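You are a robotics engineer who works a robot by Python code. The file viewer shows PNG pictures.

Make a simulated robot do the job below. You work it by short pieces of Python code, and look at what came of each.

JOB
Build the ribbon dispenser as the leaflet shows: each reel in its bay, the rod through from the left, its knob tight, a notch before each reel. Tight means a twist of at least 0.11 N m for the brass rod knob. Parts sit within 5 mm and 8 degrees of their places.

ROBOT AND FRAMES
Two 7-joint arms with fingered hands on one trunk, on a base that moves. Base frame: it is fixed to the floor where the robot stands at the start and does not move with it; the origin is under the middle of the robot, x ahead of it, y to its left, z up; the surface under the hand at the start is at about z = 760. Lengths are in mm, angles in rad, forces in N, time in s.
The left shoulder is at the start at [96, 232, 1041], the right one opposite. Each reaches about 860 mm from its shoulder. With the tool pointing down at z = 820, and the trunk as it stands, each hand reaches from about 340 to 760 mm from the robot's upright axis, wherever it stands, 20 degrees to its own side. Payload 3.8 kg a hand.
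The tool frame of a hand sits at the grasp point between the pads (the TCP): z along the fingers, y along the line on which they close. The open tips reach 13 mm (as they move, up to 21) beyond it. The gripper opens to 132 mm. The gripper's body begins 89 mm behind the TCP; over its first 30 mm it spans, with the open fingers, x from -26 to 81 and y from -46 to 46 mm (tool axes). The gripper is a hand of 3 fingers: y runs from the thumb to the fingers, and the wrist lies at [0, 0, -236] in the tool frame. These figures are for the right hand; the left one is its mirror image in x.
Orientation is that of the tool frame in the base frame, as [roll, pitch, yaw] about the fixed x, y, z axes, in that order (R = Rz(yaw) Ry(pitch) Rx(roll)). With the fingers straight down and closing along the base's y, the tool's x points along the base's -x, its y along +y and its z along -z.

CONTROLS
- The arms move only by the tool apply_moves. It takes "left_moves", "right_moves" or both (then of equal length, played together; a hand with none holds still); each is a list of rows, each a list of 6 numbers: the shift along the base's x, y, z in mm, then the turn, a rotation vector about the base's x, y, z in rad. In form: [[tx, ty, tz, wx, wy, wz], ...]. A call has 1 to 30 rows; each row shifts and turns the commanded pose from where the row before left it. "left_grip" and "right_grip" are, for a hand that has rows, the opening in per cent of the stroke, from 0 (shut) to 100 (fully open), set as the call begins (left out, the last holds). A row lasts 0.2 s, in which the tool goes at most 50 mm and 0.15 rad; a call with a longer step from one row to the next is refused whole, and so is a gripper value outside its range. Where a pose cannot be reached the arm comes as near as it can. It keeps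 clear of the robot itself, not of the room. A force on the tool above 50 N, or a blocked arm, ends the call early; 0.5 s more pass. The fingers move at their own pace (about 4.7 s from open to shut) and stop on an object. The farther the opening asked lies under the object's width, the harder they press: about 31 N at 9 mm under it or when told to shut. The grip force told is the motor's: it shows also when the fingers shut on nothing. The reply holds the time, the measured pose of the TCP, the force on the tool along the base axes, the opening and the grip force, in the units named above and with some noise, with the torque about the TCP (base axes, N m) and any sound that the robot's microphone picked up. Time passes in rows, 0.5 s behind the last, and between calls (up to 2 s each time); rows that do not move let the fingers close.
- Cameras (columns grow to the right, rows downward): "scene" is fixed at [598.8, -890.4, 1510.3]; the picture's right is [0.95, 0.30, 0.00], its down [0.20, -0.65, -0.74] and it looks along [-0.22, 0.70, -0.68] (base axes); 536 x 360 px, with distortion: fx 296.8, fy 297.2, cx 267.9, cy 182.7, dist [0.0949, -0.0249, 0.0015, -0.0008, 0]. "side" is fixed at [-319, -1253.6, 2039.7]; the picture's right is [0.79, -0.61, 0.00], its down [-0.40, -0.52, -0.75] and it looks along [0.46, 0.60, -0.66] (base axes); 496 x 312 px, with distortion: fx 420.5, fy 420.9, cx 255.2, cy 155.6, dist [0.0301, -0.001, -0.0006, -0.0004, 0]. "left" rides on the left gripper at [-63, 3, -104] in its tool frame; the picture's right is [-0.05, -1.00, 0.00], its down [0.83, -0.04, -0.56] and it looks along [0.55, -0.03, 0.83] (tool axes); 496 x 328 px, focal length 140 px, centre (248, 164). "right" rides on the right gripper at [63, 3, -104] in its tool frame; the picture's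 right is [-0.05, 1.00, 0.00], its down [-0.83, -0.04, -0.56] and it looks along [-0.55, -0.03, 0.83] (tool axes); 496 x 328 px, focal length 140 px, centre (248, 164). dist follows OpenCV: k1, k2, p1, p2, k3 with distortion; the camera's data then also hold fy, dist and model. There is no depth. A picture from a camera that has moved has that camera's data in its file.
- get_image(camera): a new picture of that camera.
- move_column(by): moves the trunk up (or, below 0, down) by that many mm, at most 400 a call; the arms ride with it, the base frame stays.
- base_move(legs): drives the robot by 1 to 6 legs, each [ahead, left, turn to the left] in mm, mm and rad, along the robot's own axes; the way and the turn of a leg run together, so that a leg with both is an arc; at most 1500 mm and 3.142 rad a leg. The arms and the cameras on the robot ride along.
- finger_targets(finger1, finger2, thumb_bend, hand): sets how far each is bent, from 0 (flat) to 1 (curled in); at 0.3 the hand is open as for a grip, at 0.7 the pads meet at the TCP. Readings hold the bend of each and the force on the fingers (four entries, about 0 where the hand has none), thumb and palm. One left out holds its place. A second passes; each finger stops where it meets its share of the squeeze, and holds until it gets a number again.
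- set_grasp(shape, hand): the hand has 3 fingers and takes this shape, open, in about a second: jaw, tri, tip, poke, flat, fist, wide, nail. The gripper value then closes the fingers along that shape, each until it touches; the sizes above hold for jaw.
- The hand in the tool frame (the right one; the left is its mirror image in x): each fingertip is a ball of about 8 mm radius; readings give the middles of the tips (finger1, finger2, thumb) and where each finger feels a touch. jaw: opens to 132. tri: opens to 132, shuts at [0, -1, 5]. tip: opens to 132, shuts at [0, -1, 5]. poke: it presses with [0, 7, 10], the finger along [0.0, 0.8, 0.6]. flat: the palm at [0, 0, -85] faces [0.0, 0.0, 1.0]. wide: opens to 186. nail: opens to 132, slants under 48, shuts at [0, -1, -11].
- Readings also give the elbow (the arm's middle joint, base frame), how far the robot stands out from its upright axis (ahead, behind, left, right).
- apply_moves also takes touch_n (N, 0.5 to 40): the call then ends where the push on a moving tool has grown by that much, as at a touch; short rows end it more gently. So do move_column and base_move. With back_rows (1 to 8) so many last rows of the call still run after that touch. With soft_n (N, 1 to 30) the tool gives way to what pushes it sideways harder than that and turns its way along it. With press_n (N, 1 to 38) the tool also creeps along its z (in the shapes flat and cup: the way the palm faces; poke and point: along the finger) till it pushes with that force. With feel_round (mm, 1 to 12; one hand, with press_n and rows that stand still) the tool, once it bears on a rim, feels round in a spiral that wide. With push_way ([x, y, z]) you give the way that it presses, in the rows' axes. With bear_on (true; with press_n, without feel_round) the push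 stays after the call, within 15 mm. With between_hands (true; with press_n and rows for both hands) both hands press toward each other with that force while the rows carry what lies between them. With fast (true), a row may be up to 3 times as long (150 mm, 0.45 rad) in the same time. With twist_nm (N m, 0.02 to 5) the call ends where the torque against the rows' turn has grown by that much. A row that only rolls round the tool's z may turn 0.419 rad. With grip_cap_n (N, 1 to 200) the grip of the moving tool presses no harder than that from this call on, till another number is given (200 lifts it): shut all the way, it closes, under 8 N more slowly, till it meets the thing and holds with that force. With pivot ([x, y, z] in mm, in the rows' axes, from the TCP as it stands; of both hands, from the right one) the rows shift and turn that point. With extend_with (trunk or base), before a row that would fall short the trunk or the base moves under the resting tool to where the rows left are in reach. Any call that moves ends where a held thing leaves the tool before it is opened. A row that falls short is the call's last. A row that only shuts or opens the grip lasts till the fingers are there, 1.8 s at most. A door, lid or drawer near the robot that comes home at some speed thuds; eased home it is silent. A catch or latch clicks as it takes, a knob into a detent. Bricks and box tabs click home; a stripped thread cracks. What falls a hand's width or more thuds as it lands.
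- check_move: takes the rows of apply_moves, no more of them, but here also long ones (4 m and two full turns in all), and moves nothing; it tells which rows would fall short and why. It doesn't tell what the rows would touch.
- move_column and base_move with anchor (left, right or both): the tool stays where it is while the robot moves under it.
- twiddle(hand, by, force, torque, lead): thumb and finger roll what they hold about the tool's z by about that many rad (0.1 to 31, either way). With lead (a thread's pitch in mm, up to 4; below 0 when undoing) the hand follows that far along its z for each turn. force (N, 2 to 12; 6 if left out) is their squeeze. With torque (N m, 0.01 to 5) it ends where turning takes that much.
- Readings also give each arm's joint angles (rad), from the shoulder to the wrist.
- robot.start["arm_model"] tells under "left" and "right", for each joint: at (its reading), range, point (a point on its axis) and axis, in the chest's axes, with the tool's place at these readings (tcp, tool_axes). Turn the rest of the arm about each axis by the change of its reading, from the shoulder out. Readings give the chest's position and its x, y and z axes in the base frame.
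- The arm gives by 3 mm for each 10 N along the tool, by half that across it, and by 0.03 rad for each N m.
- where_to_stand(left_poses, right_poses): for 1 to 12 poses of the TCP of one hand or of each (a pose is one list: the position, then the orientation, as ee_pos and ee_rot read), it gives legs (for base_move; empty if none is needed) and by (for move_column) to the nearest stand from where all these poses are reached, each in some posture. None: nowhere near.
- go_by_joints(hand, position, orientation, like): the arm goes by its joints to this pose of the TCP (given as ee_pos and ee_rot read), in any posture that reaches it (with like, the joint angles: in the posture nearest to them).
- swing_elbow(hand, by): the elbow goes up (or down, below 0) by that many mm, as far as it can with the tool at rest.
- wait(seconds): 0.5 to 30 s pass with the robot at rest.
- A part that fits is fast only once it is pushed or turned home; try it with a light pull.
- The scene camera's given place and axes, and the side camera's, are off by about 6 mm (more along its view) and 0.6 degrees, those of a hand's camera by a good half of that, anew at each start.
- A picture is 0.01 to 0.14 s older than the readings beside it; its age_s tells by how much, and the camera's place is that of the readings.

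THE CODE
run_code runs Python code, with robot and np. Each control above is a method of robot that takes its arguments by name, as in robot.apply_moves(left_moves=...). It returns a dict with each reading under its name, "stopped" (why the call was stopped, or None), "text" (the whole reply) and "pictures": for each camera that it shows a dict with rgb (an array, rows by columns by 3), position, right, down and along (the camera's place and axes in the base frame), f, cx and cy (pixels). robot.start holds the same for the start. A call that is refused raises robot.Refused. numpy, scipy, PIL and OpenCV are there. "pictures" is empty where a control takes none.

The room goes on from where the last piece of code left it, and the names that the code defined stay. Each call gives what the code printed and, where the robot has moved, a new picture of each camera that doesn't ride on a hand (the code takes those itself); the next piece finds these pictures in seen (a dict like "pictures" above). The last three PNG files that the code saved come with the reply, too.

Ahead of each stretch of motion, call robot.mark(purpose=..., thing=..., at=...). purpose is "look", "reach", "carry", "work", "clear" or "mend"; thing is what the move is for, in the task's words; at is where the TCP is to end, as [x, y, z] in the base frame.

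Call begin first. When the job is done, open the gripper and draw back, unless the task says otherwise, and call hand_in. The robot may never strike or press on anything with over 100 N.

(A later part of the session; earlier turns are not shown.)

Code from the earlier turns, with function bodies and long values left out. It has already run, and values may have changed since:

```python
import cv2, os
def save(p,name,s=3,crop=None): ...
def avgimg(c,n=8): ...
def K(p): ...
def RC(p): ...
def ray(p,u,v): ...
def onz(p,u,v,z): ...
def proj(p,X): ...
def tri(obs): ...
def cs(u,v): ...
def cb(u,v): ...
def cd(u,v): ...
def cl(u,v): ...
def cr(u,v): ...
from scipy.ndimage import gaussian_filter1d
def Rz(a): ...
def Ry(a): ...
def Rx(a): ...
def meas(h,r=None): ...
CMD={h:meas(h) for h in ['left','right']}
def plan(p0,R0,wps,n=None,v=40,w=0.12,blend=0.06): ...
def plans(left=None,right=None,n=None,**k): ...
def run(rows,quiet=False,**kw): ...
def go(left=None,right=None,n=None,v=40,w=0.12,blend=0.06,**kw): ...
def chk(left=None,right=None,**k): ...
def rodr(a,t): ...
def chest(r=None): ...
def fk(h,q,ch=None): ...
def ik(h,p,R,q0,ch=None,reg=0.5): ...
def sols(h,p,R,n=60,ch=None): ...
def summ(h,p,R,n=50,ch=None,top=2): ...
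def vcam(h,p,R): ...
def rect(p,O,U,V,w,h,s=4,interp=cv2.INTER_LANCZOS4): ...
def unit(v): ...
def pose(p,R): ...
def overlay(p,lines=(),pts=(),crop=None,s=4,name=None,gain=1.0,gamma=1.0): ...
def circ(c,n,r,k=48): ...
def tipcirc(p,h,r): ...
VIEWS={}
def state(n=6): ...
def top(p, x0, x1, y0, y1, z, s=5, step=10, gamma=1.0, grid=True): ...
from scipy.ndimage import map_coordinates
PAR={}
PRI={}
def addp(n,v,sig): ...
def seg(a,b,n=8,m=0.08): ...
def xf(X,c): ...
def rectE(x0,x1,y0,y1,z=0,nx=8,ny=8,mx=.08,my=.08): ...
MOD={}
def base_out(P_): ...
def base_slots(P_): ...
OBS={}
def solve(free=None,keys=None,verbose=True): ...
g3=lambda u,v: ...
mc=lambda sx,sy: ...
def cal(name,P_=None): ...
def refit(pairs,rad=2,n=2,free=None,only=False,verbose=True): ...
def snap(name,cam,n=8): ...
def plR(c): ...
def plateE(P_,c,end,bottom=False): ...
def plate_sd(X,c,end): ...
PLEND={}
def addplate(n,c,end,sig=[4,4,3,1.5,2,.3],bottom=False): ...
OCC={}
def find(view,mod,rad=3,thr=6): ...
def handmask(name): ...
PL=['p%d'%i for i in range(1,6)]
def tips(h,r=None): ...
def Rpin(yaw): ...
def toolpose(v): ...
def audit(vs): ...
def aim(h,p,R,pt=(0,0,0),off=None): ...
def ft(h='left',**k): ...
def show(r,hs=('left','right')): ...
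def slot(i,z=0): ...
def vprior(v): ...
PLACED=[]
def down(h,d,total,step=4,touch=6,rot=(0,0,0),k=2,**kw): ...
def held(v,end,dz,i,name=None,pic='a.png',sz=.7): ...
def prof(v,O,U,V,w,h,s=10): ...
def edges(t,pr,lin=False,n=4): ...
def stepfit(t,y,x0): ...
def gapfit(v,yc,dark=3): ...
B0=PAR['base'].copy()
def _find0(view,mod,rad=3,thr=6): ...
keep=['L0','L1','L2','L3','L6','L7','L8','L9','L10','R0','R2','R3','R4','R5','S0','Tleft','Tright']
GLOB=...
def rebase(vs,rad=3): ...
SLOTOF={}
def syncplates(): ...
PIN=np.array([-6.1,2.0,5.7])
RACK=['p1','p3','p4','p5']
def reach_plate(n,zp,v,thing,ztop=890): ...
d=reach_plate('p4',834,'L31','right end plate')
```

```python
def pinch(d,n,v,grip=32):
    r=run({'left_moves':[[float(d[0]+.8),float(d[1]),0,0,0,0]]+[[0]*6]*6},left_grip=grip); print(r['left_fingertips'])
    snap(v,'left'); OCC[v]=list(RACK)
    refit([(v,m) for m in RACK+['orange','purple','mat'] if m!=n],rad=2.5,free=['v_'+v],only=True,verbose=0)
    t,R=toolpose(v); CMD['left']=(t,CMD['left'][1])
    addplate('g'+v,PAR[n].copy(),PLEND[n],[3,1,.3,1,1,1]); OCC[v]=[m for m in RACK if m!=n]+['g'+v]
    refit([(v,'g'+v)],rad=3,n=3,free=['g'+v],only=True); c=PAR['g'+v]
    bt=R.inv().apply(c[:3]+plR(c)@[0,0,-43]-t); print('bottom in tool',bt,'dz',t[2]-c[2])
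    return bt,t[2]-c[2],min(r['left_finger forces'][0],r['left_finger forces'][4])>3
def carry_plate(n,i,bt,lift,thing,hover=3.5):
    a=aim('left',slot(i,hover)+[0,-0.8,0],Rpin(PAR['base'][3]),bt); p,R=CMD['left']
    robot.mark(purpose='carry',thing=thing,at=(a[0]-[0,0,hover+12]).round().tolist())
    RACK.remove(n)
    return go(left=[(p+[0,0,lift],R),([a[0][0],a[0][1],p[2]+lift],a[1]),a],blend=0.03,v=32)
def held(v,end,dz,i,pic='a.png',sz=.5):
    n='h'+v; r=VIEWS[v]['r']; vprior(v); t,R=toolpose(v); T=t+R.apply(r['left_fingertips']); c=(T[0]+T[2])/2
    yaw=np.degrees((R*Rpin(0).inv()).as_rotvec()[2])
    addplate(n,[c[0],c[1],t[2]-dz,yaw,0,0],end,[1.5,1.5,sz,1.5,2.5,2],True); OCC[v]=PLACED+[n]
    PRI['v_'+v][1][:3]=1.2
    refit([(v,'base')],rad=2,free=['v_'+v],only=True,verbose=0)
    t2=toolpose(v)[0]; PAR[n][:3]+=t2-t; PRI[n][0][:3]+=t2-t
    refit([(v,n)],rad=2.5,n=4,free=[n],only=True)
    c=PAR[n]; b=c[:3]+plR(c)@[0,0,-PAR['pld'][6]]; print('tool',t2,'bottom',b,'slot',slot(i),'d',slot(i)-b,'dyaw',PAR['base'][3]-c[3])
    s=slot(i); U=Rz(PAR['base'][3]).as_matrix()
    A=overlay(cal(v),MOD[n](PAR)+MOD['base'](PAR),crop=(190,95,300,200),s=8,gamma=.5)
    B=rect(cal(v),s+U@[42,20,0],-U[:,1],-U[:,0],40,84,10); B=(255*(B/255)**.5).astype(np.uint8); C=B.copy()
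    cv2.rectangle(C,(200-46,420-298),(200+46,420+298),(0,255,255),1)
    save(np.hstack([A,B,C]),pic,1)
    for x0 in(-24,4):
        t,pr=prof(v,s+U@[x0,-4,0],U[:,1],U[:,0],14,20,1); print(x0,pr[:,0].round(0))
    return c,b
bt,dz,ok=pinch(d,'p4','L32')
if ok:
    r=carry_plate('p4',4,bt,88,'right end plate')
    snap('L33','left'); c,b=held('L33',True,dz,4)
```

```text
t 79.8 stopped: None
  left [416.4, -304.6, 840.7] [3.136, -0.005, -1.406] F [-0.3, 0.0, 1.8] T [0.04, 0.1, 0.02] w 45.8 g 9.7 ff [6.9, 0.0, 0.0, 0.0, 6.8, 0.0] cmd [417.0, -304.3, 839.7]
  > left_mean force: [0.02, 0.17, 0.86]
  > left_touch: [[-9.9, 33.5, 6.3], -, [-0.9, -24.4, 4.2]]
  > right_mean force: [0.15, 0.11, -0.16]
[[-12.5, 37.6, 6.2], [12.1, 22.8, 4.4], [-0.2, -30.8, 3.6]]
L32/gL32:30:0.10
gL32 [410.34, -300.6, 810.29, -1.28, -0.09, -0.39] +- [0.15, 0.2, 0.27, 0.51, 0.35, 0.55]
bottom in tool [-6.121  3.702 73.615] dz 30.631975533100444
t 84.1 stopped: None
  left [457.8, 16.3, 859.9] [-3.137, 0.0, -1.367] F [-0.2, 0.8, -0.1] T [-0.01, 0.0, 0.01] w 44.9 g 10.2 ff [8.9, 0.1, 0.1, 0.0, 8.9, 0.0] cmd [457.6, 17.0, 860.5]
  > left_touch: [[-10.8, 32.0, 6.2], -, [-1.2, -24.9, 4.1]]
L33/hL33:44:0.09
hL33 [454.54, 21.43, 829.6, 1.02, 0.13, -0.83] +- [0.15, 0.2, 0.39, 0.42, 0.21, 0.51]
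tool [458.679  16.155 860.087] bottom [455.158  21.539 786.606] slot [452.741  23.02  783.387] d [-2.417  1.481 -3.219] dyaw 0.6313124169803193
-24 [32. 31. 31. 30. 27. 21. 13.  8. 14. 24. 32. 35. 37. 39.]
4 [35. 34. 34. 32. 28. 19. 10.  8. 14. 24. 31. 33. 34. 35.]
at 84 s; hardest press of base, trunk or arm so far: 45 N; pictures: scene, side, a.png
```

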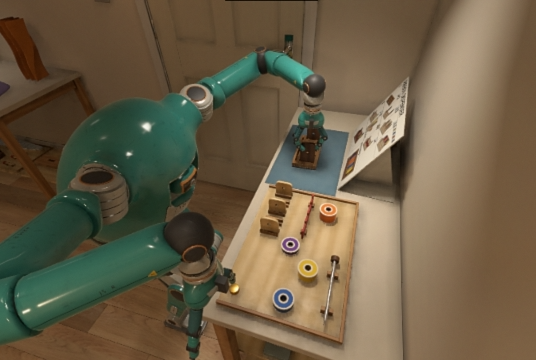

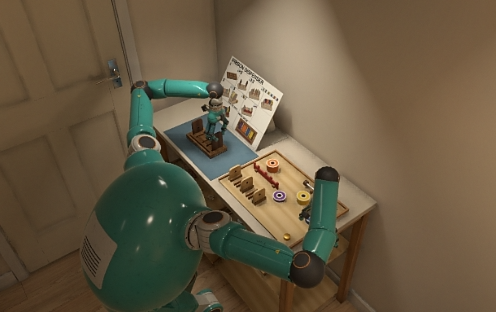

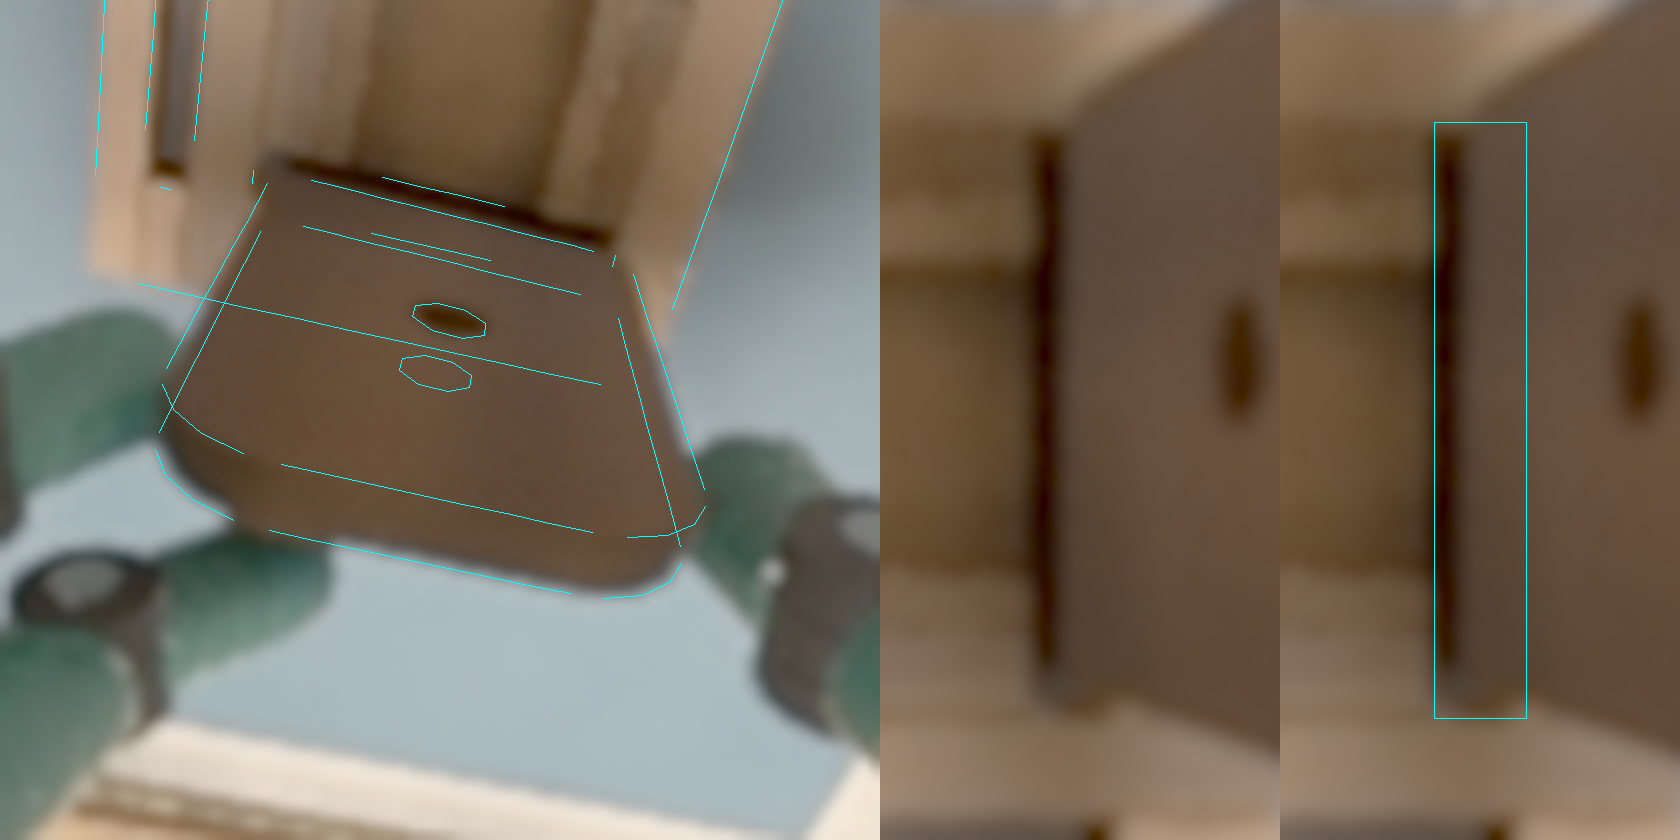

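```python
def insert(i,c,b,thing):
    d=slot(i)-b; dy=np.radians(PAR['base'][3]-c[3])*.85; z0=meas('left')[0][2]; h=-d[2]
    st=np.tan(np.radians(c[4]))*55/7
    rows=[[d[0]/2,d[1]/2,-0.3,0,0,dy/2]]*2+[[0,0,-(h+1)/4,0,0,0]]*4+[[0,st,-1.5,0,0,0]]*7+[[0,0,-1.,0,0,0]]*2
    r=run({'left_moves':[list(map(float,x)) for x in rows]},touch_n=2.5)
    s=z0-r['left_ee_pos'][2]-h; print('sank below rim',s,r['left_fingertips']); return s
s=insert(4,c,b,'right end plate')
save(overlay(snap('L34','left'),crop=(180,80,320,210),s=6,gamma=.5),'a.png',1)
```

```text
t 87.4 stopped: None
  left [455.4, 20.1, 842.9] [3.142, -0.004, -1.36] F [0.1, -0.2, 0.4] T [-0.02, 0.06, -0.01] w 45.4 g 10.7 ff [9.1, 0.1, 0.1, 0.0, 9.3, 0.0] cmd [455.2, 18.6, 843.2]
  > left_touch: [[-11.2, 31.9, 6.9], -, [-1.1, -25.7, 3.8]]
sank below rim 13.78065482753209 [[-11.3, 36.6, 6.4], [11.3, 22.2, 4.0], [-0.4, -31.8, 3.6]]
at 87 s; hardest press of base, trunk or arm so far: 45 N; pictures: scene, side, a.png
```

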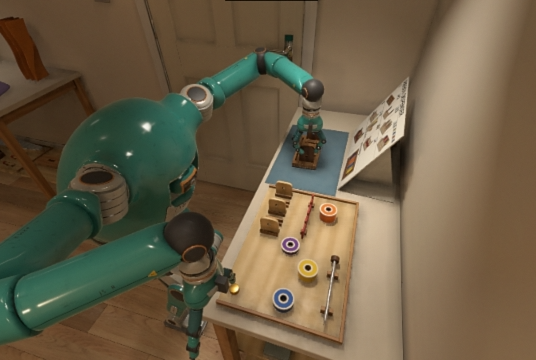

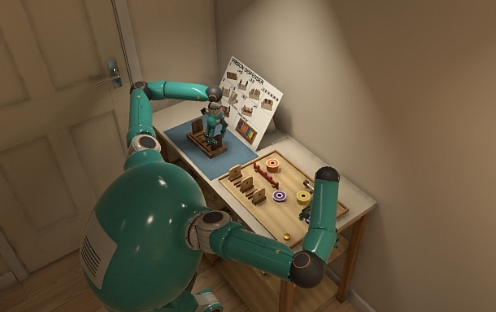

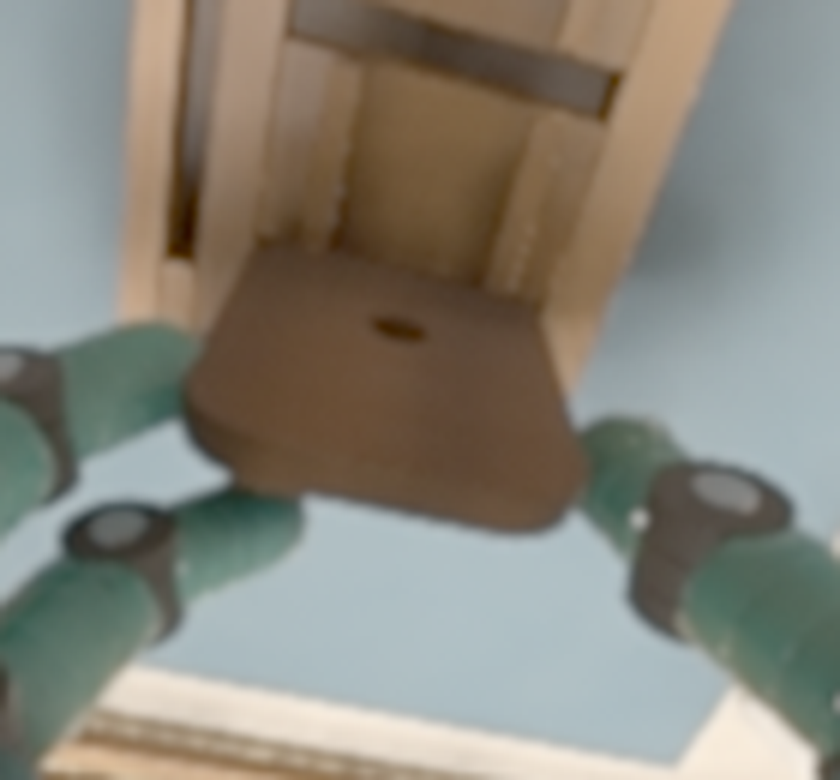

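```python
def release_plate(name,i,end,thing):
    robot.mark(purpose='clear',thing=thing,at=CMD['left'][0].round().tolist())
    run({'left_moves':[[0]*6]},left_grip=56,quiet=True)
    addplate(name,np.r_[slot(i,28.3),PAR['base'][3],0,0],end,[1,1,2,.7,2,.5]); PLACED.append(name); SLOTOF[name]=i
    v='rel'+name; snap(v,'left'); OCC[v]=list(PLACED)
    refit([(v,'base'),(v,'mat')],rad=2,free=['v_'+v],only=True,verbose=0); refit([(v,name)],rad=2.5,n=3,free=[name],only=True)
    CMD['left']=(toolpose(v)[0],CMD['left'][1]); print('slot',slot(i,28.3))
    return abs(PAR[name][2]-811.5)<2.5
r=run({'left_moves':[[0,0,-1,0,0,0]]*3},touch_n=2)
if release_plate('e4',4,True,'right end plate'):
    d=reach_plate('p1',816,'L35','first divider')
    if np.linalg.norm(d)<5:
        bt,dz,ok=pinch(d,'p1','L36')
        save(overlay(cal('L36'),MOD['gL36'](PAR),crop=(180,80,320,210),s=6,gamma=.6),'a.png',1)
```

```text
t 88.5 stopped: stopped in row 3 (left hand): the force on the tool changed by as much as was asked; the commanded pose now lies on the row's line, as far along as the tool got
  left [455.7, 18.6, 842.5] [3.142, -0.002, -1.36] F [0.3, 0.4, 1.3] T [0.02, 0.03, -0.01] w 45.4 g 10.5 ff [9.2, 0.0, 0.0, 0.0, 9.5, 0.0] cmd [455.7, 18.6, 842.5]
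  > left_touch: [[-11.1, 31.6, 5.8], -, [-0.9, -25.6, 3.4]]
rele4/e4:46:0.09
e4 [452.22, 24.13, 811.81, 1.62, 0.23, -0.04] +- [0.12, 0.21, 0.46, 0.33, 0.41, 0.32]
slot [452.741  23.02  811.687]
t 92.0 stopped: None
  left [415.6, -179.5, 822.5] [-3.137, -0.005, -1.399] F [1.0, -0.1, -0.6] T [0.01, 0.0, -0.02] w 75.2 g 0.0 ff [0.1, 0.0, 0.0, 0.0, 0.0, 0.0] cmd [416.1, -180.0, 821.7]
p1 [ 413.148 -174.262  810.58    -0.422   -0.176   -0.08 ] tool [ 415.14  -179.888  821.888] off [ 0.992  0.007 -0.145] yaw [-0.298 -0.266 -0.11 ]
t 93.9 stopped: None
  left [417.6, -179.4, 821.7] [-3.137, -0.005, -1.399] F [0.2, -0.3, -0.5] T [0.02, 0.01, 0.0] w 44.9 g 8.9 ff [7.5, 0.0, 0.0, 0.0, 7.3, 0.0] cmd [417.9, -180.0, 821.7]
  > left_mean force: [0.25, 0.01, 0.11]
  > left_touch: [[-10.4, 32.2, 5.6], -, [-1.3, -26.1, 4.3]]
  > right_mean force: [0.16, 0.09, -0.07]
[[-12.4, 38.1, 5.7], [12.3, 21.2, 4.6], [0.0, -30.9, 3.5]]
L36/gL36:35:0.18
gL36 [412.54, -174.97, 810.58, -1.08, 0.26, -0.38] +- [0.18, 0.21, 0.28, 0.44, 0.48, 0.74]
bottom in tool [-6.362  3.776 54.107] dz 11.15992649603595
at 94 s; hardest press of base, trunk or arm so far: 45 N; pictures: scene, side, b.png, a.png
```

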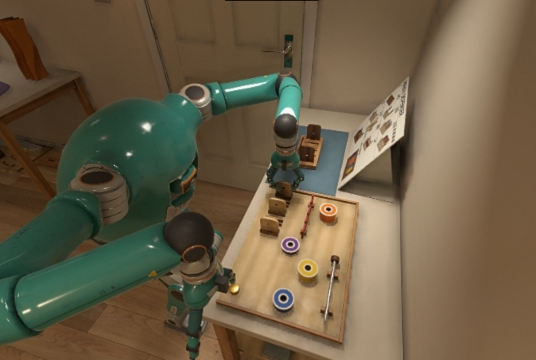

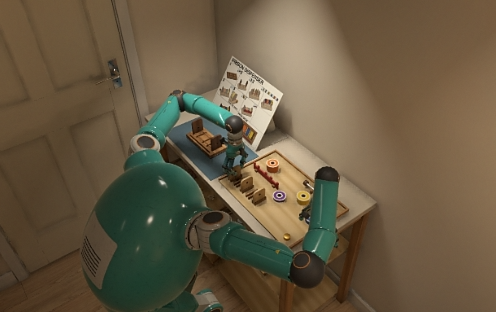

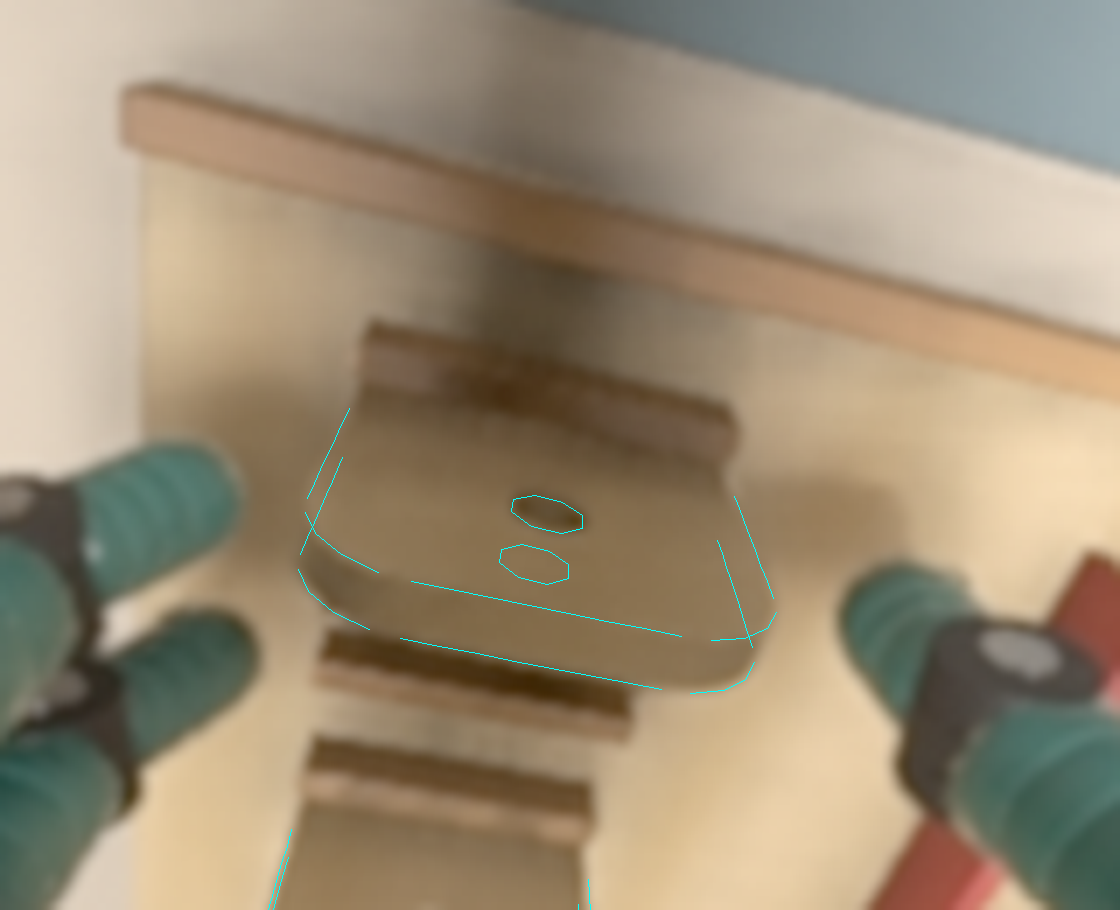

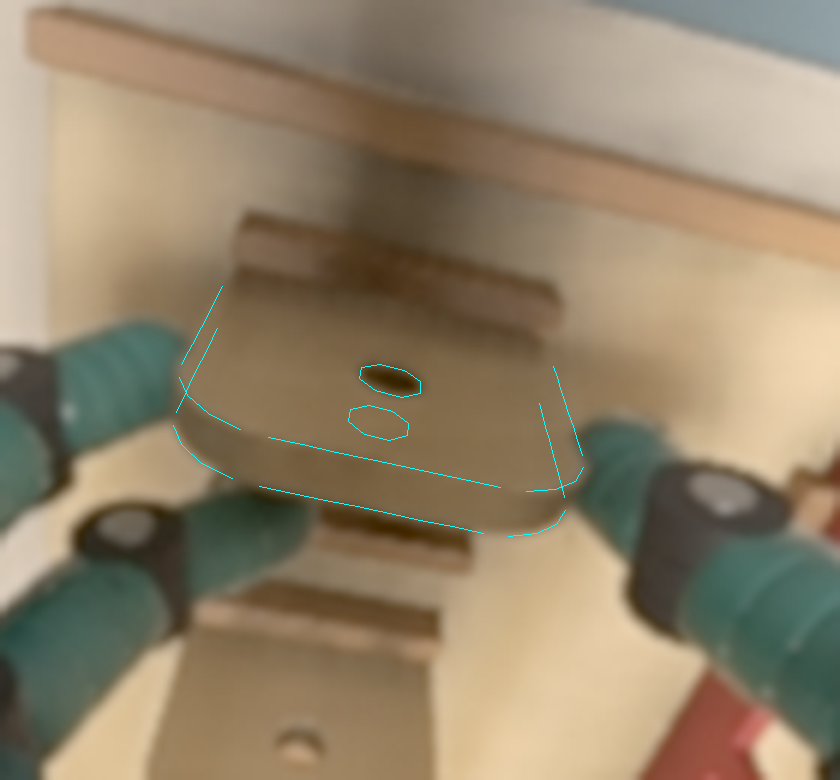

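```python
def carry_plate(n,i,bt,lift,thing,hover=3.5):
    a=aim('left',slot(i,hover)+[0,-0.4,0],Rpin(PAR['base'][3]+.6),bt+[0,-1.3,0]); p,R=CMD['left']
    robot.mark(purpose='carry',thing=thing,at=(a[0]-[0,0,hover+14]).round().tolist())
    RACK.remove(n)
    return go(left=[(p+[0,0,lift],R),([a[0][0],a[0][1],p[2]+lift],a[1]),a],blend=0.03,v=32)
r=carry_plate('p1',1,bt,106,'first divider',hover=14)
snap('L37','left'); c,b=held('L37',False,dz,1)
overlay(cal('L37'),MOD['e0'](PAR)+MOD['e4'](PAR)+MOD['base'](PAR),crop=(160,50,340,260),s=5,gamma=.5,name='b.png');
```

```text
t 98.4 stopped: None
  left [452.7, 147.5, 850.4] [3.141, 0.001, -1.355] F [-0.1, -0.4, 0.2] T [-0.01, -0.02, -0.01] w 45.2 g 10.9 ff [9.3, 0.1, 0.0, 0.0, 9.3, 0.0] cmd [452.8, 146.6, 851.5]
  > left_touch: [[-11.1, 32.3, 5.5], -, [-1.1, -25.6, 4.0]]
L37/hL37:47:0.11
hL37 [449.02, 151.38, 839.64, 1.47, 0.57, 0.07] +- [0.22, 0.21, 0.38, 0.38, 0.21, 0.57]
tool [453.366 146.153 850.716] bottom [448.959 151.808 796.639] slot [449.001 152.716 783.387] d [  0.042   0.908 -13.252] dyaw 0.17688251684347533
-24 [29. 27. 22. 16. 13. 18. 26. 31. 32. 32. 33. 33. 33. 33.]
4 [27. 26. 22. 16. 15. 20. 26. 28. 28. 28. 28. 28. 27. 28.]
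at 98 s; hardest press of base, trunk or arm so far: 45 N; pictures: scene, side, a.png, b.png
```

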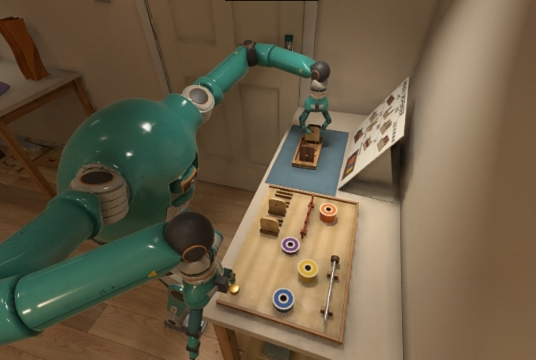

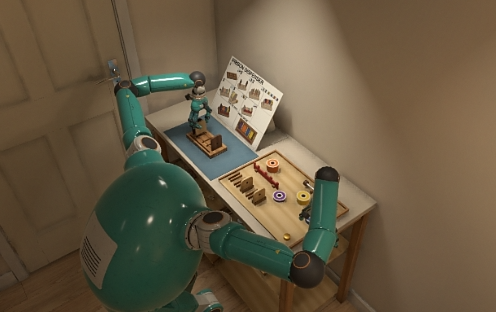

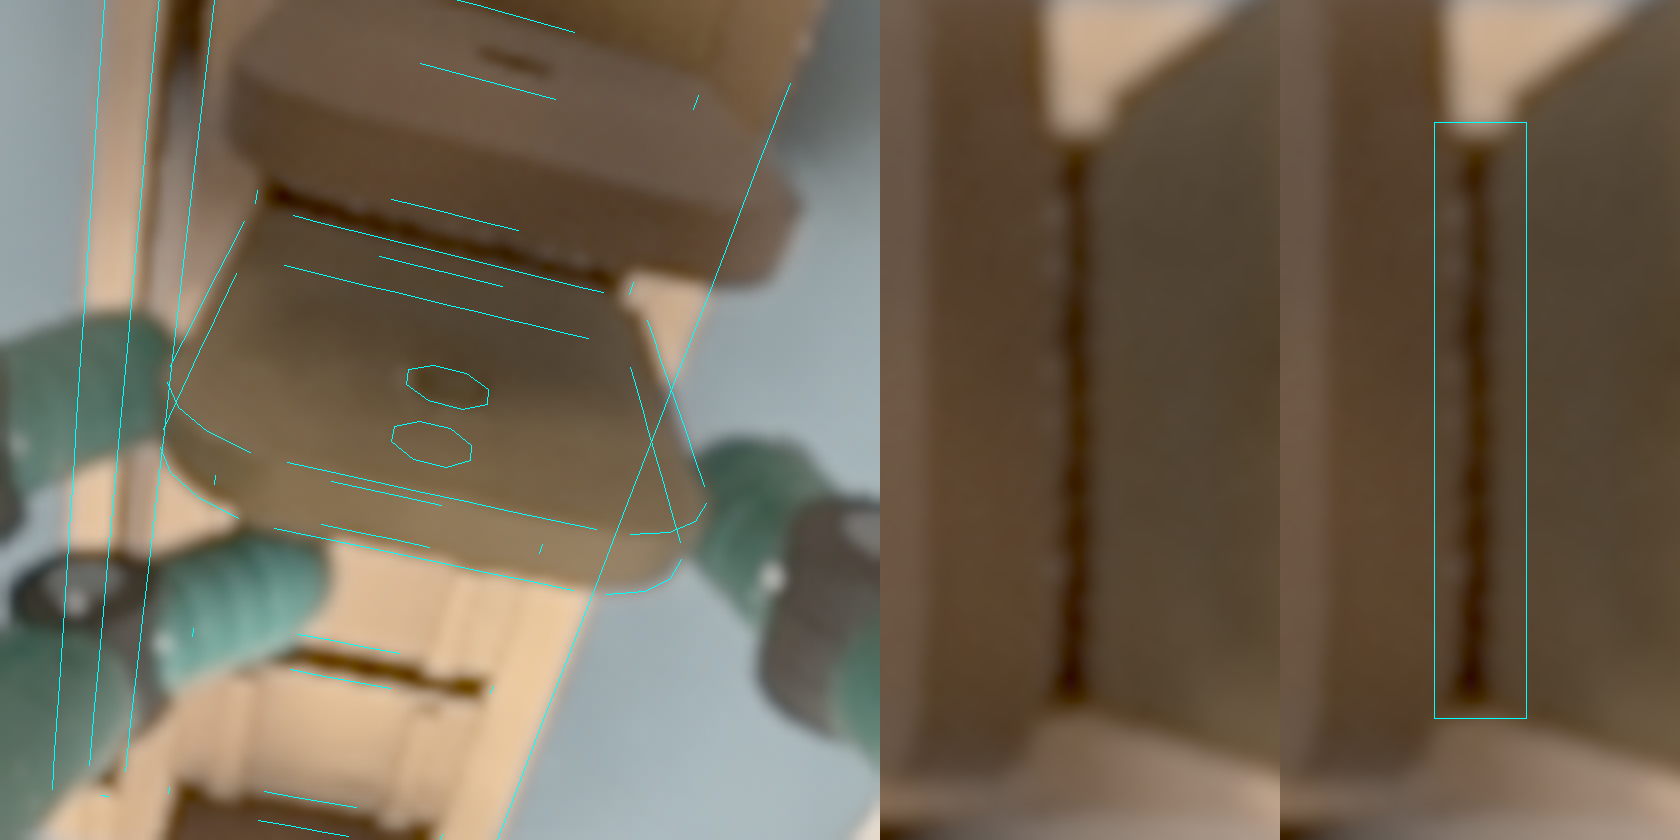

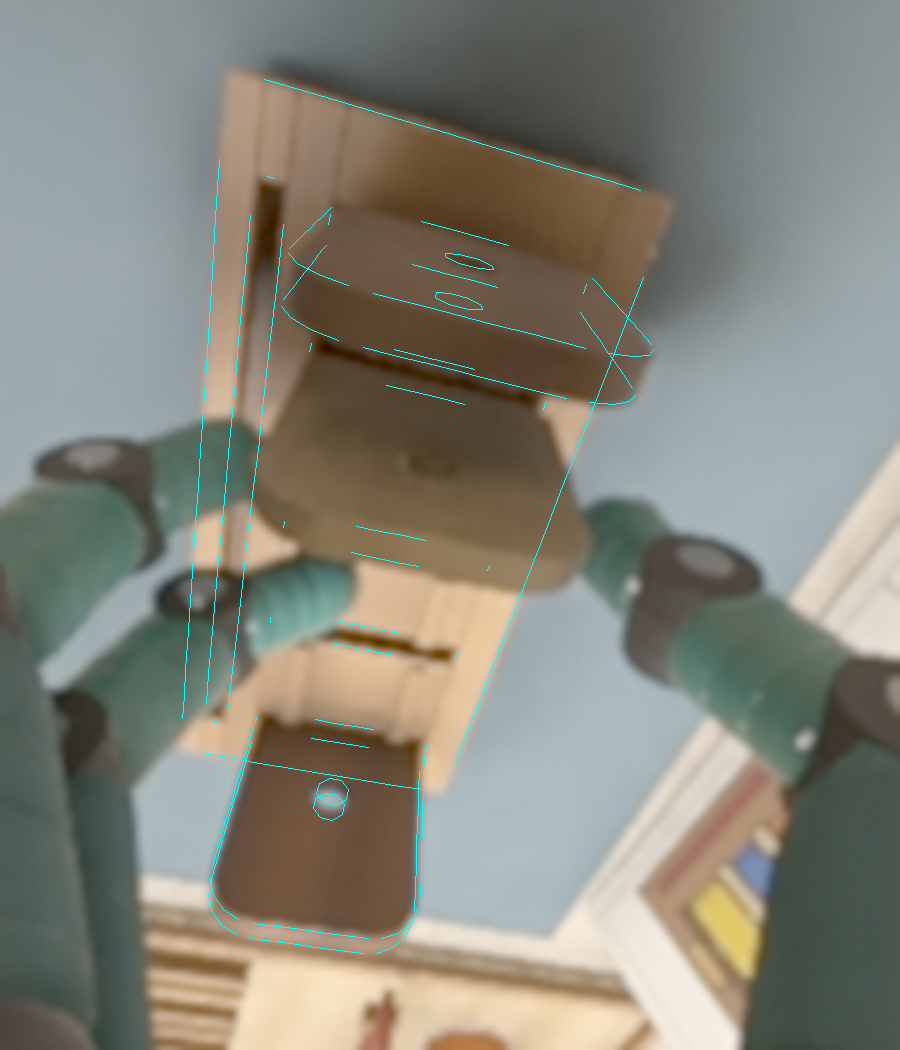

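```python
def insert(i,c,b,thing):
    d=slot(i)-b; dy=np.radians(PAR['base'][3]-c[3])*.85; z0=meas('left')[0][2]; h=-d[2]
    if abs(dy)<.004: dy=0
    st=np.tan(np.radians(c[4]))*45/6; h1=max(h-2.5,.6)
    rows=[[d[0]/2,d[1]/2,-h1*.3,0,0,dy/2]]*2+[[0,0,-h1*.4,0,0,0]]+[[0,0,-(h-h1+1.5)/4,0,0,0]]*4+[[0,st,-1.9,0,0,0]]*6+[[0,0,-1.,0,0,0]]*4
    r=run({'left_moves':[list(map(float,x)) for x in rows]},touch_n=2.2)
    s=z0-r['left_ee_pos'][2]-h; print('sank below rim',s,r['left_fingertips']); return s
s=insert(1,c,b,'first divider')
save(overlay(snap('L38','left'),crop=(180,80,320,210),s=6,gamma=.5),'a.png',1)
```

```text
t 100.9 stopped: stopped in row 10 (left hand): the force on the tool changed by as much as was asked; the commanded pose now lies on the row's line, as far along as the tool got
  left [452.2, 149.3, 836.1] [3.141, 0.001, -1.355] F [0.6, 0.1, 0.1] T [0.0, 0.0, -0.01] w 45.2 g 11.2 ff [9.3, 0.0, 0.0, 0.0, 9.4, 0.0] cmd [452.2, 149.3, 836.1]
  > left_touch: [[-11.1, 31.3, 6.9], -, [-0.1, -25.1, 4.2]]
sank below rim 1.0482181503928132 [[-11.7, 36.6, 5.5], [11.9, 21.7, 3.2], [-0.1, -32.4, 4.3]]
at 101 s; hardest press of base, trunk or arm so far: 45 N; pictures: scene, side, a.png
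```

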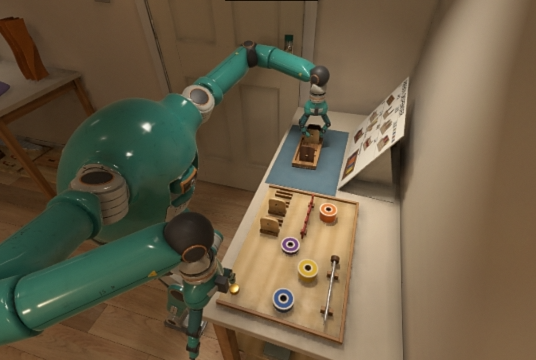

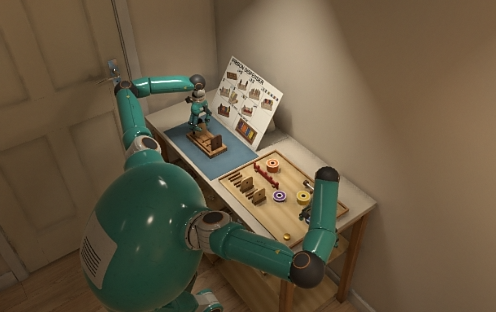

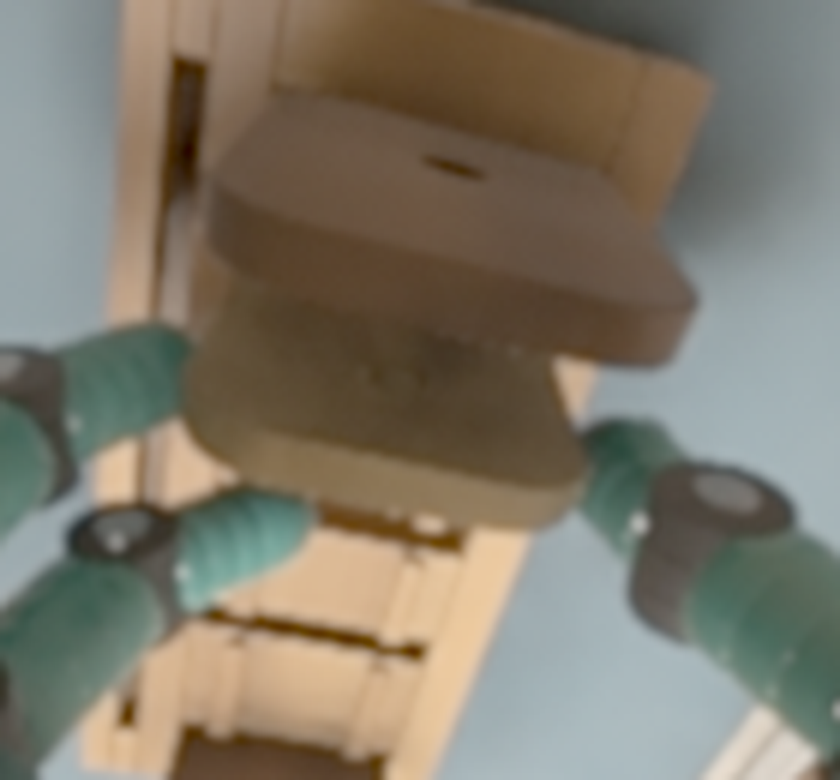

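```python
c38,b38=held('L38',False,dz-1,1,sz=1.5)
# local check: board's details near the slot against the clean close view L6
def local(v,B,x0,x1,y0,y1,s=8):
    U=Rz(B[3]).as_matrix(); return rect(cal(v),B[:3]+U@[x1,y1,0],-U[:,1],-U[:,0],y1-y0,x1-x0,s)
def mark(a,x0,x1,y0,y1,s=8):
    a=(255*(a/255)**.5).astype(np.uint8).copy()
    for e in base_out(PAR)+base_slots(PAR): cv2.polylines(a,[np.c_[(y1-e[:,1])*s,(x1-e[:,0])*s].round().astype(np.int32)],False,(0,255,255))
    return a
bx=(-55,55,40,110)
save(np.hstack([mark(local(v,PAR[B],*bx),*bx) for v,B in [('L7','baseB'),('L37','base'),('L38','base')]]),'b.png',1)
for v,B in [('L3','baseA'),('L6','baseB'),('L7','baseB'),('L29','base'),('L37','base'),('L38','base')]:
    Bp=PAR[B];U=Rz(Bp[3]).as_matrix(); o=[]
    for x0,w,y0 in [(-38.5,3,84.3),(-45,88,101.3),(-44,12,-101.3),(-4,20,-35.5-4.6),(-4,20,-35.5+4.6)]:
        t,pr=prof(v,Bp[:3]+U@[x0,y0-4,0],U[:,1],U[:,0],8,w); e=edges(t+y0-4,gaussian_filter1d((pr/255)**2.2*255,5,axis=0),n=1); o.append(e[0][0] if e else None)
    for y0,w,x0 in [(88,10,-48.1),(88,10,48.1)]:
        t,pr=prof(v,Bp[:3]+U@[x0-4,y0,0],U[:,0],U[:,1],8,w); e=edges(t+x0-4,gaussian_filter1d((pr/255)**2.2*255,5,axis=0),n=1); o.append(e[0][0] if e else None)
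    print(v,o)
```

```text
L38/hL38:24:0.13
hL38 [448.43, 152.47, 823.73, 1.67, -0.31, -0.4] +- [0.28, 0.38, 0.71, 0.51, 0.87, 1.01]
tool [452.581 147.614 835.005] bottom [448.741 152.245 780.736] slot [449.001 152.716 783.387] d [0.26  0.471 2.651] dyaw -0.017346090491141775
-24 [28. 30. 31. 32. 32. 32. 33. 32. 32. 32. 32. 32. 32. 32.]
4 [25. 27. 28. 28. 28. 29. 29. 29. 29. 30. 30. 30. 31. 32.]
L3 [84.15, 101.25, -102.25, -40.35, -31.15, -51.05, 47.55]
L6 [84.55, None, -101.85, -40.25, -31.15, -47.95, 48.05]
L7 [84.45, None, -100.55, -40.25, -30.95, -47.95, 47.95]
L29 [84.45, 101.65, -101.25, -40.05, -31.45, -47.95, 47.95]
L37 [83.95, 101.45, -101.35, -40.25, -31.65, -47.65, 48.55]
L38 [84.15, 101.75, -101.45, -40.25, -31.55, -47.75, 48.25]
at 101 s; hardest press of base, trunk or arm so far: 45 N; pictures: a.png, b.png
```

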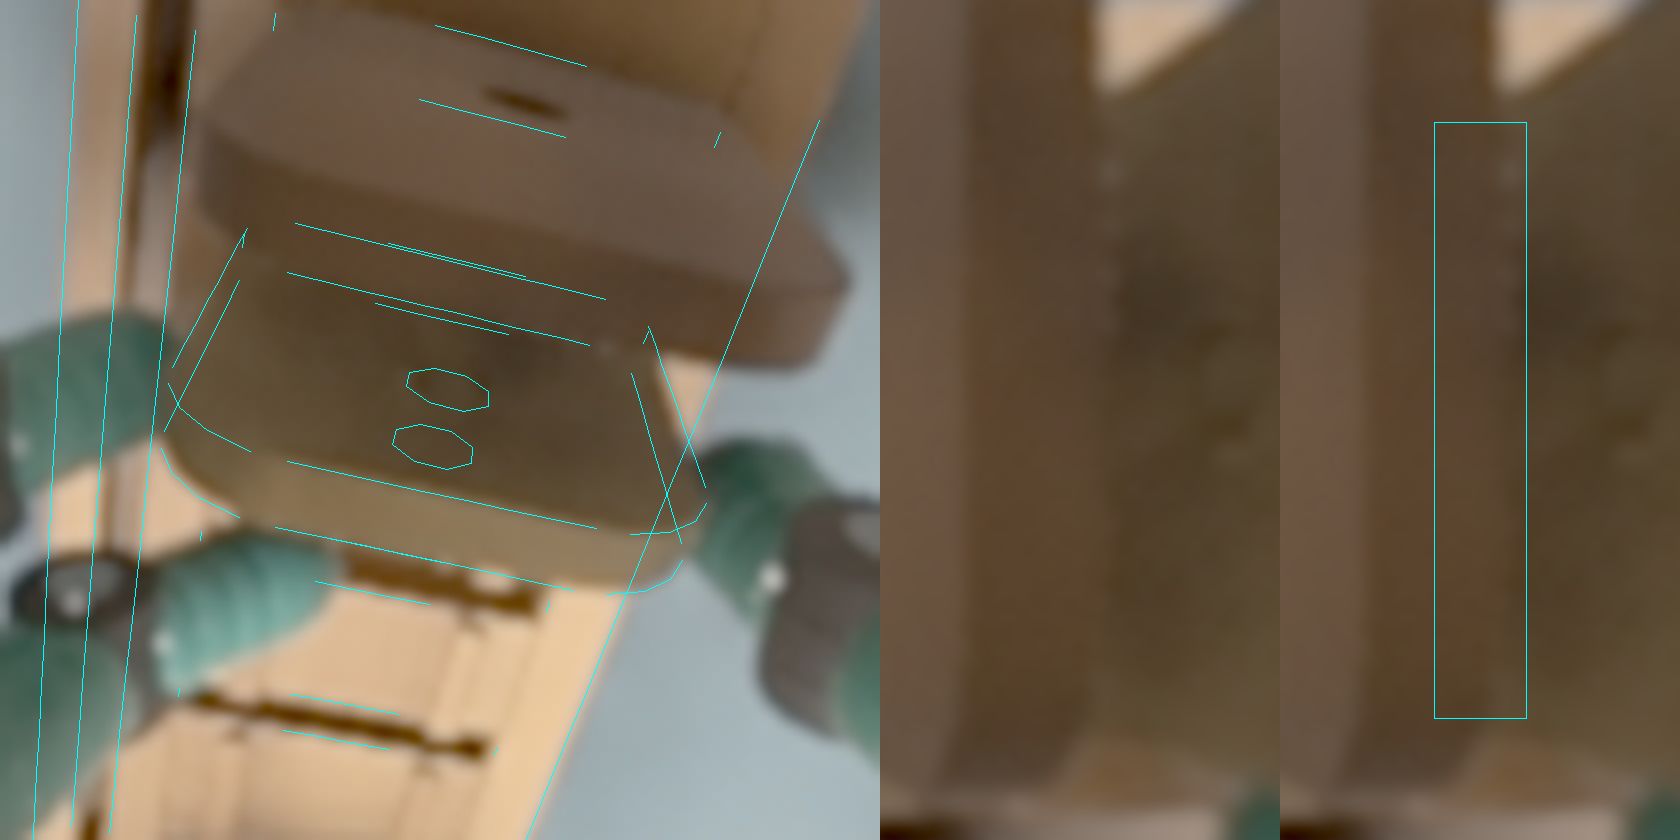

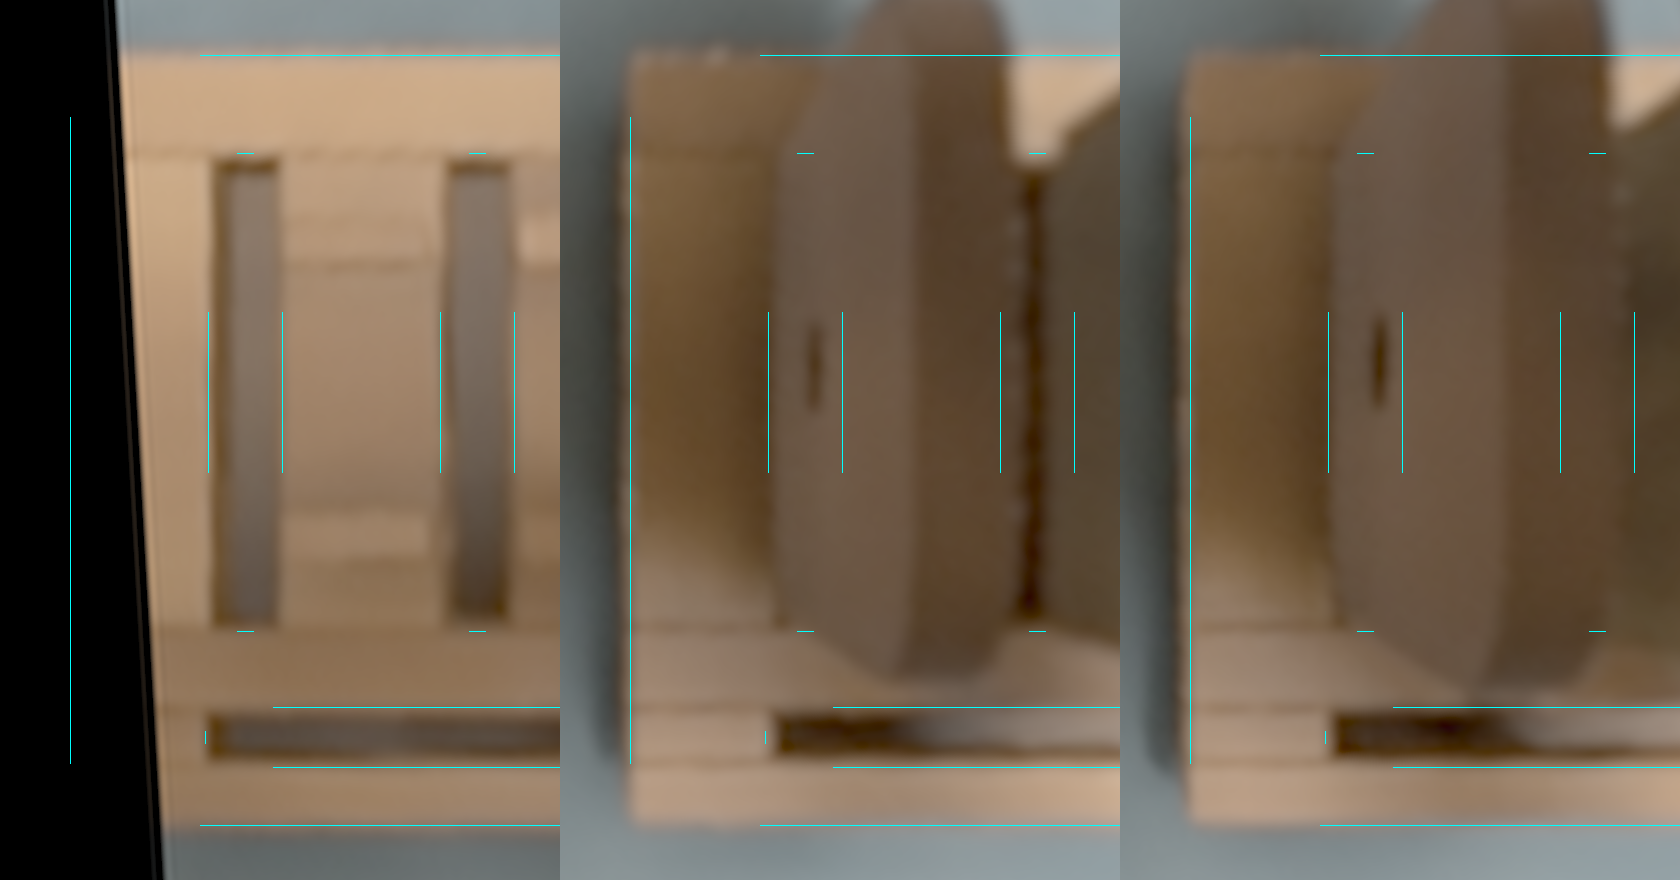

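```python
z0=meas('left')[0][2]
r=run({'left_moves':[[0.15,-0.05,-1.3,0,0,0]]*3+[[0,0,-1.3,0,0,0]]*7},touch_n=3); print(z0-r['left_ee_pos'][2])
snap('L39','left');c38,b38=held('L39',False,dz-1,1,sz=1.5)
```

```text
t 103.2 stopped: None
  left [452.7, 147.8, 823.1] [3.141, 0.001, -1.355] F [0.5, -0.5, 2.2] T [-0.04, 0.03, 0.01] w 45.2 g 11.1 ff [9.2, 0.1, 0.1, 0.1, 9.7, 0.1] cmd [452.6, 149.1, 823.1]
  > left_touch: [[-10.3, 31.5, 6.1], -, [-1.3, -25.0, 4.1]]
13.0
L39/hL39:21:0.09
hL39 [449.03, 151.85, 811.78, 2.25, 1.15, -0.43] +- [0.45, 0.71, 0.88, 0.91, 1.08, 1.56]
tool [453.102 146.528 822.748] bottom [449.321 152.725 768.79 ] slot [449.001 152.716 783.387] d [-0.32  -0.01  14.597] dyaw -0.5979779275762791
-24 [31. 31. 32. 32. 32. 33. 33. 33. 33. 32. 32. 32. 34. 37.]
4 [28. 28. 29. 29. 29. 29. 29. 29. 30. 31. 31. 32. 33. 37.]
at 103 s; hardest press of base, trunk or arm so far: 45 N; pictures: scene, side, a.png
```

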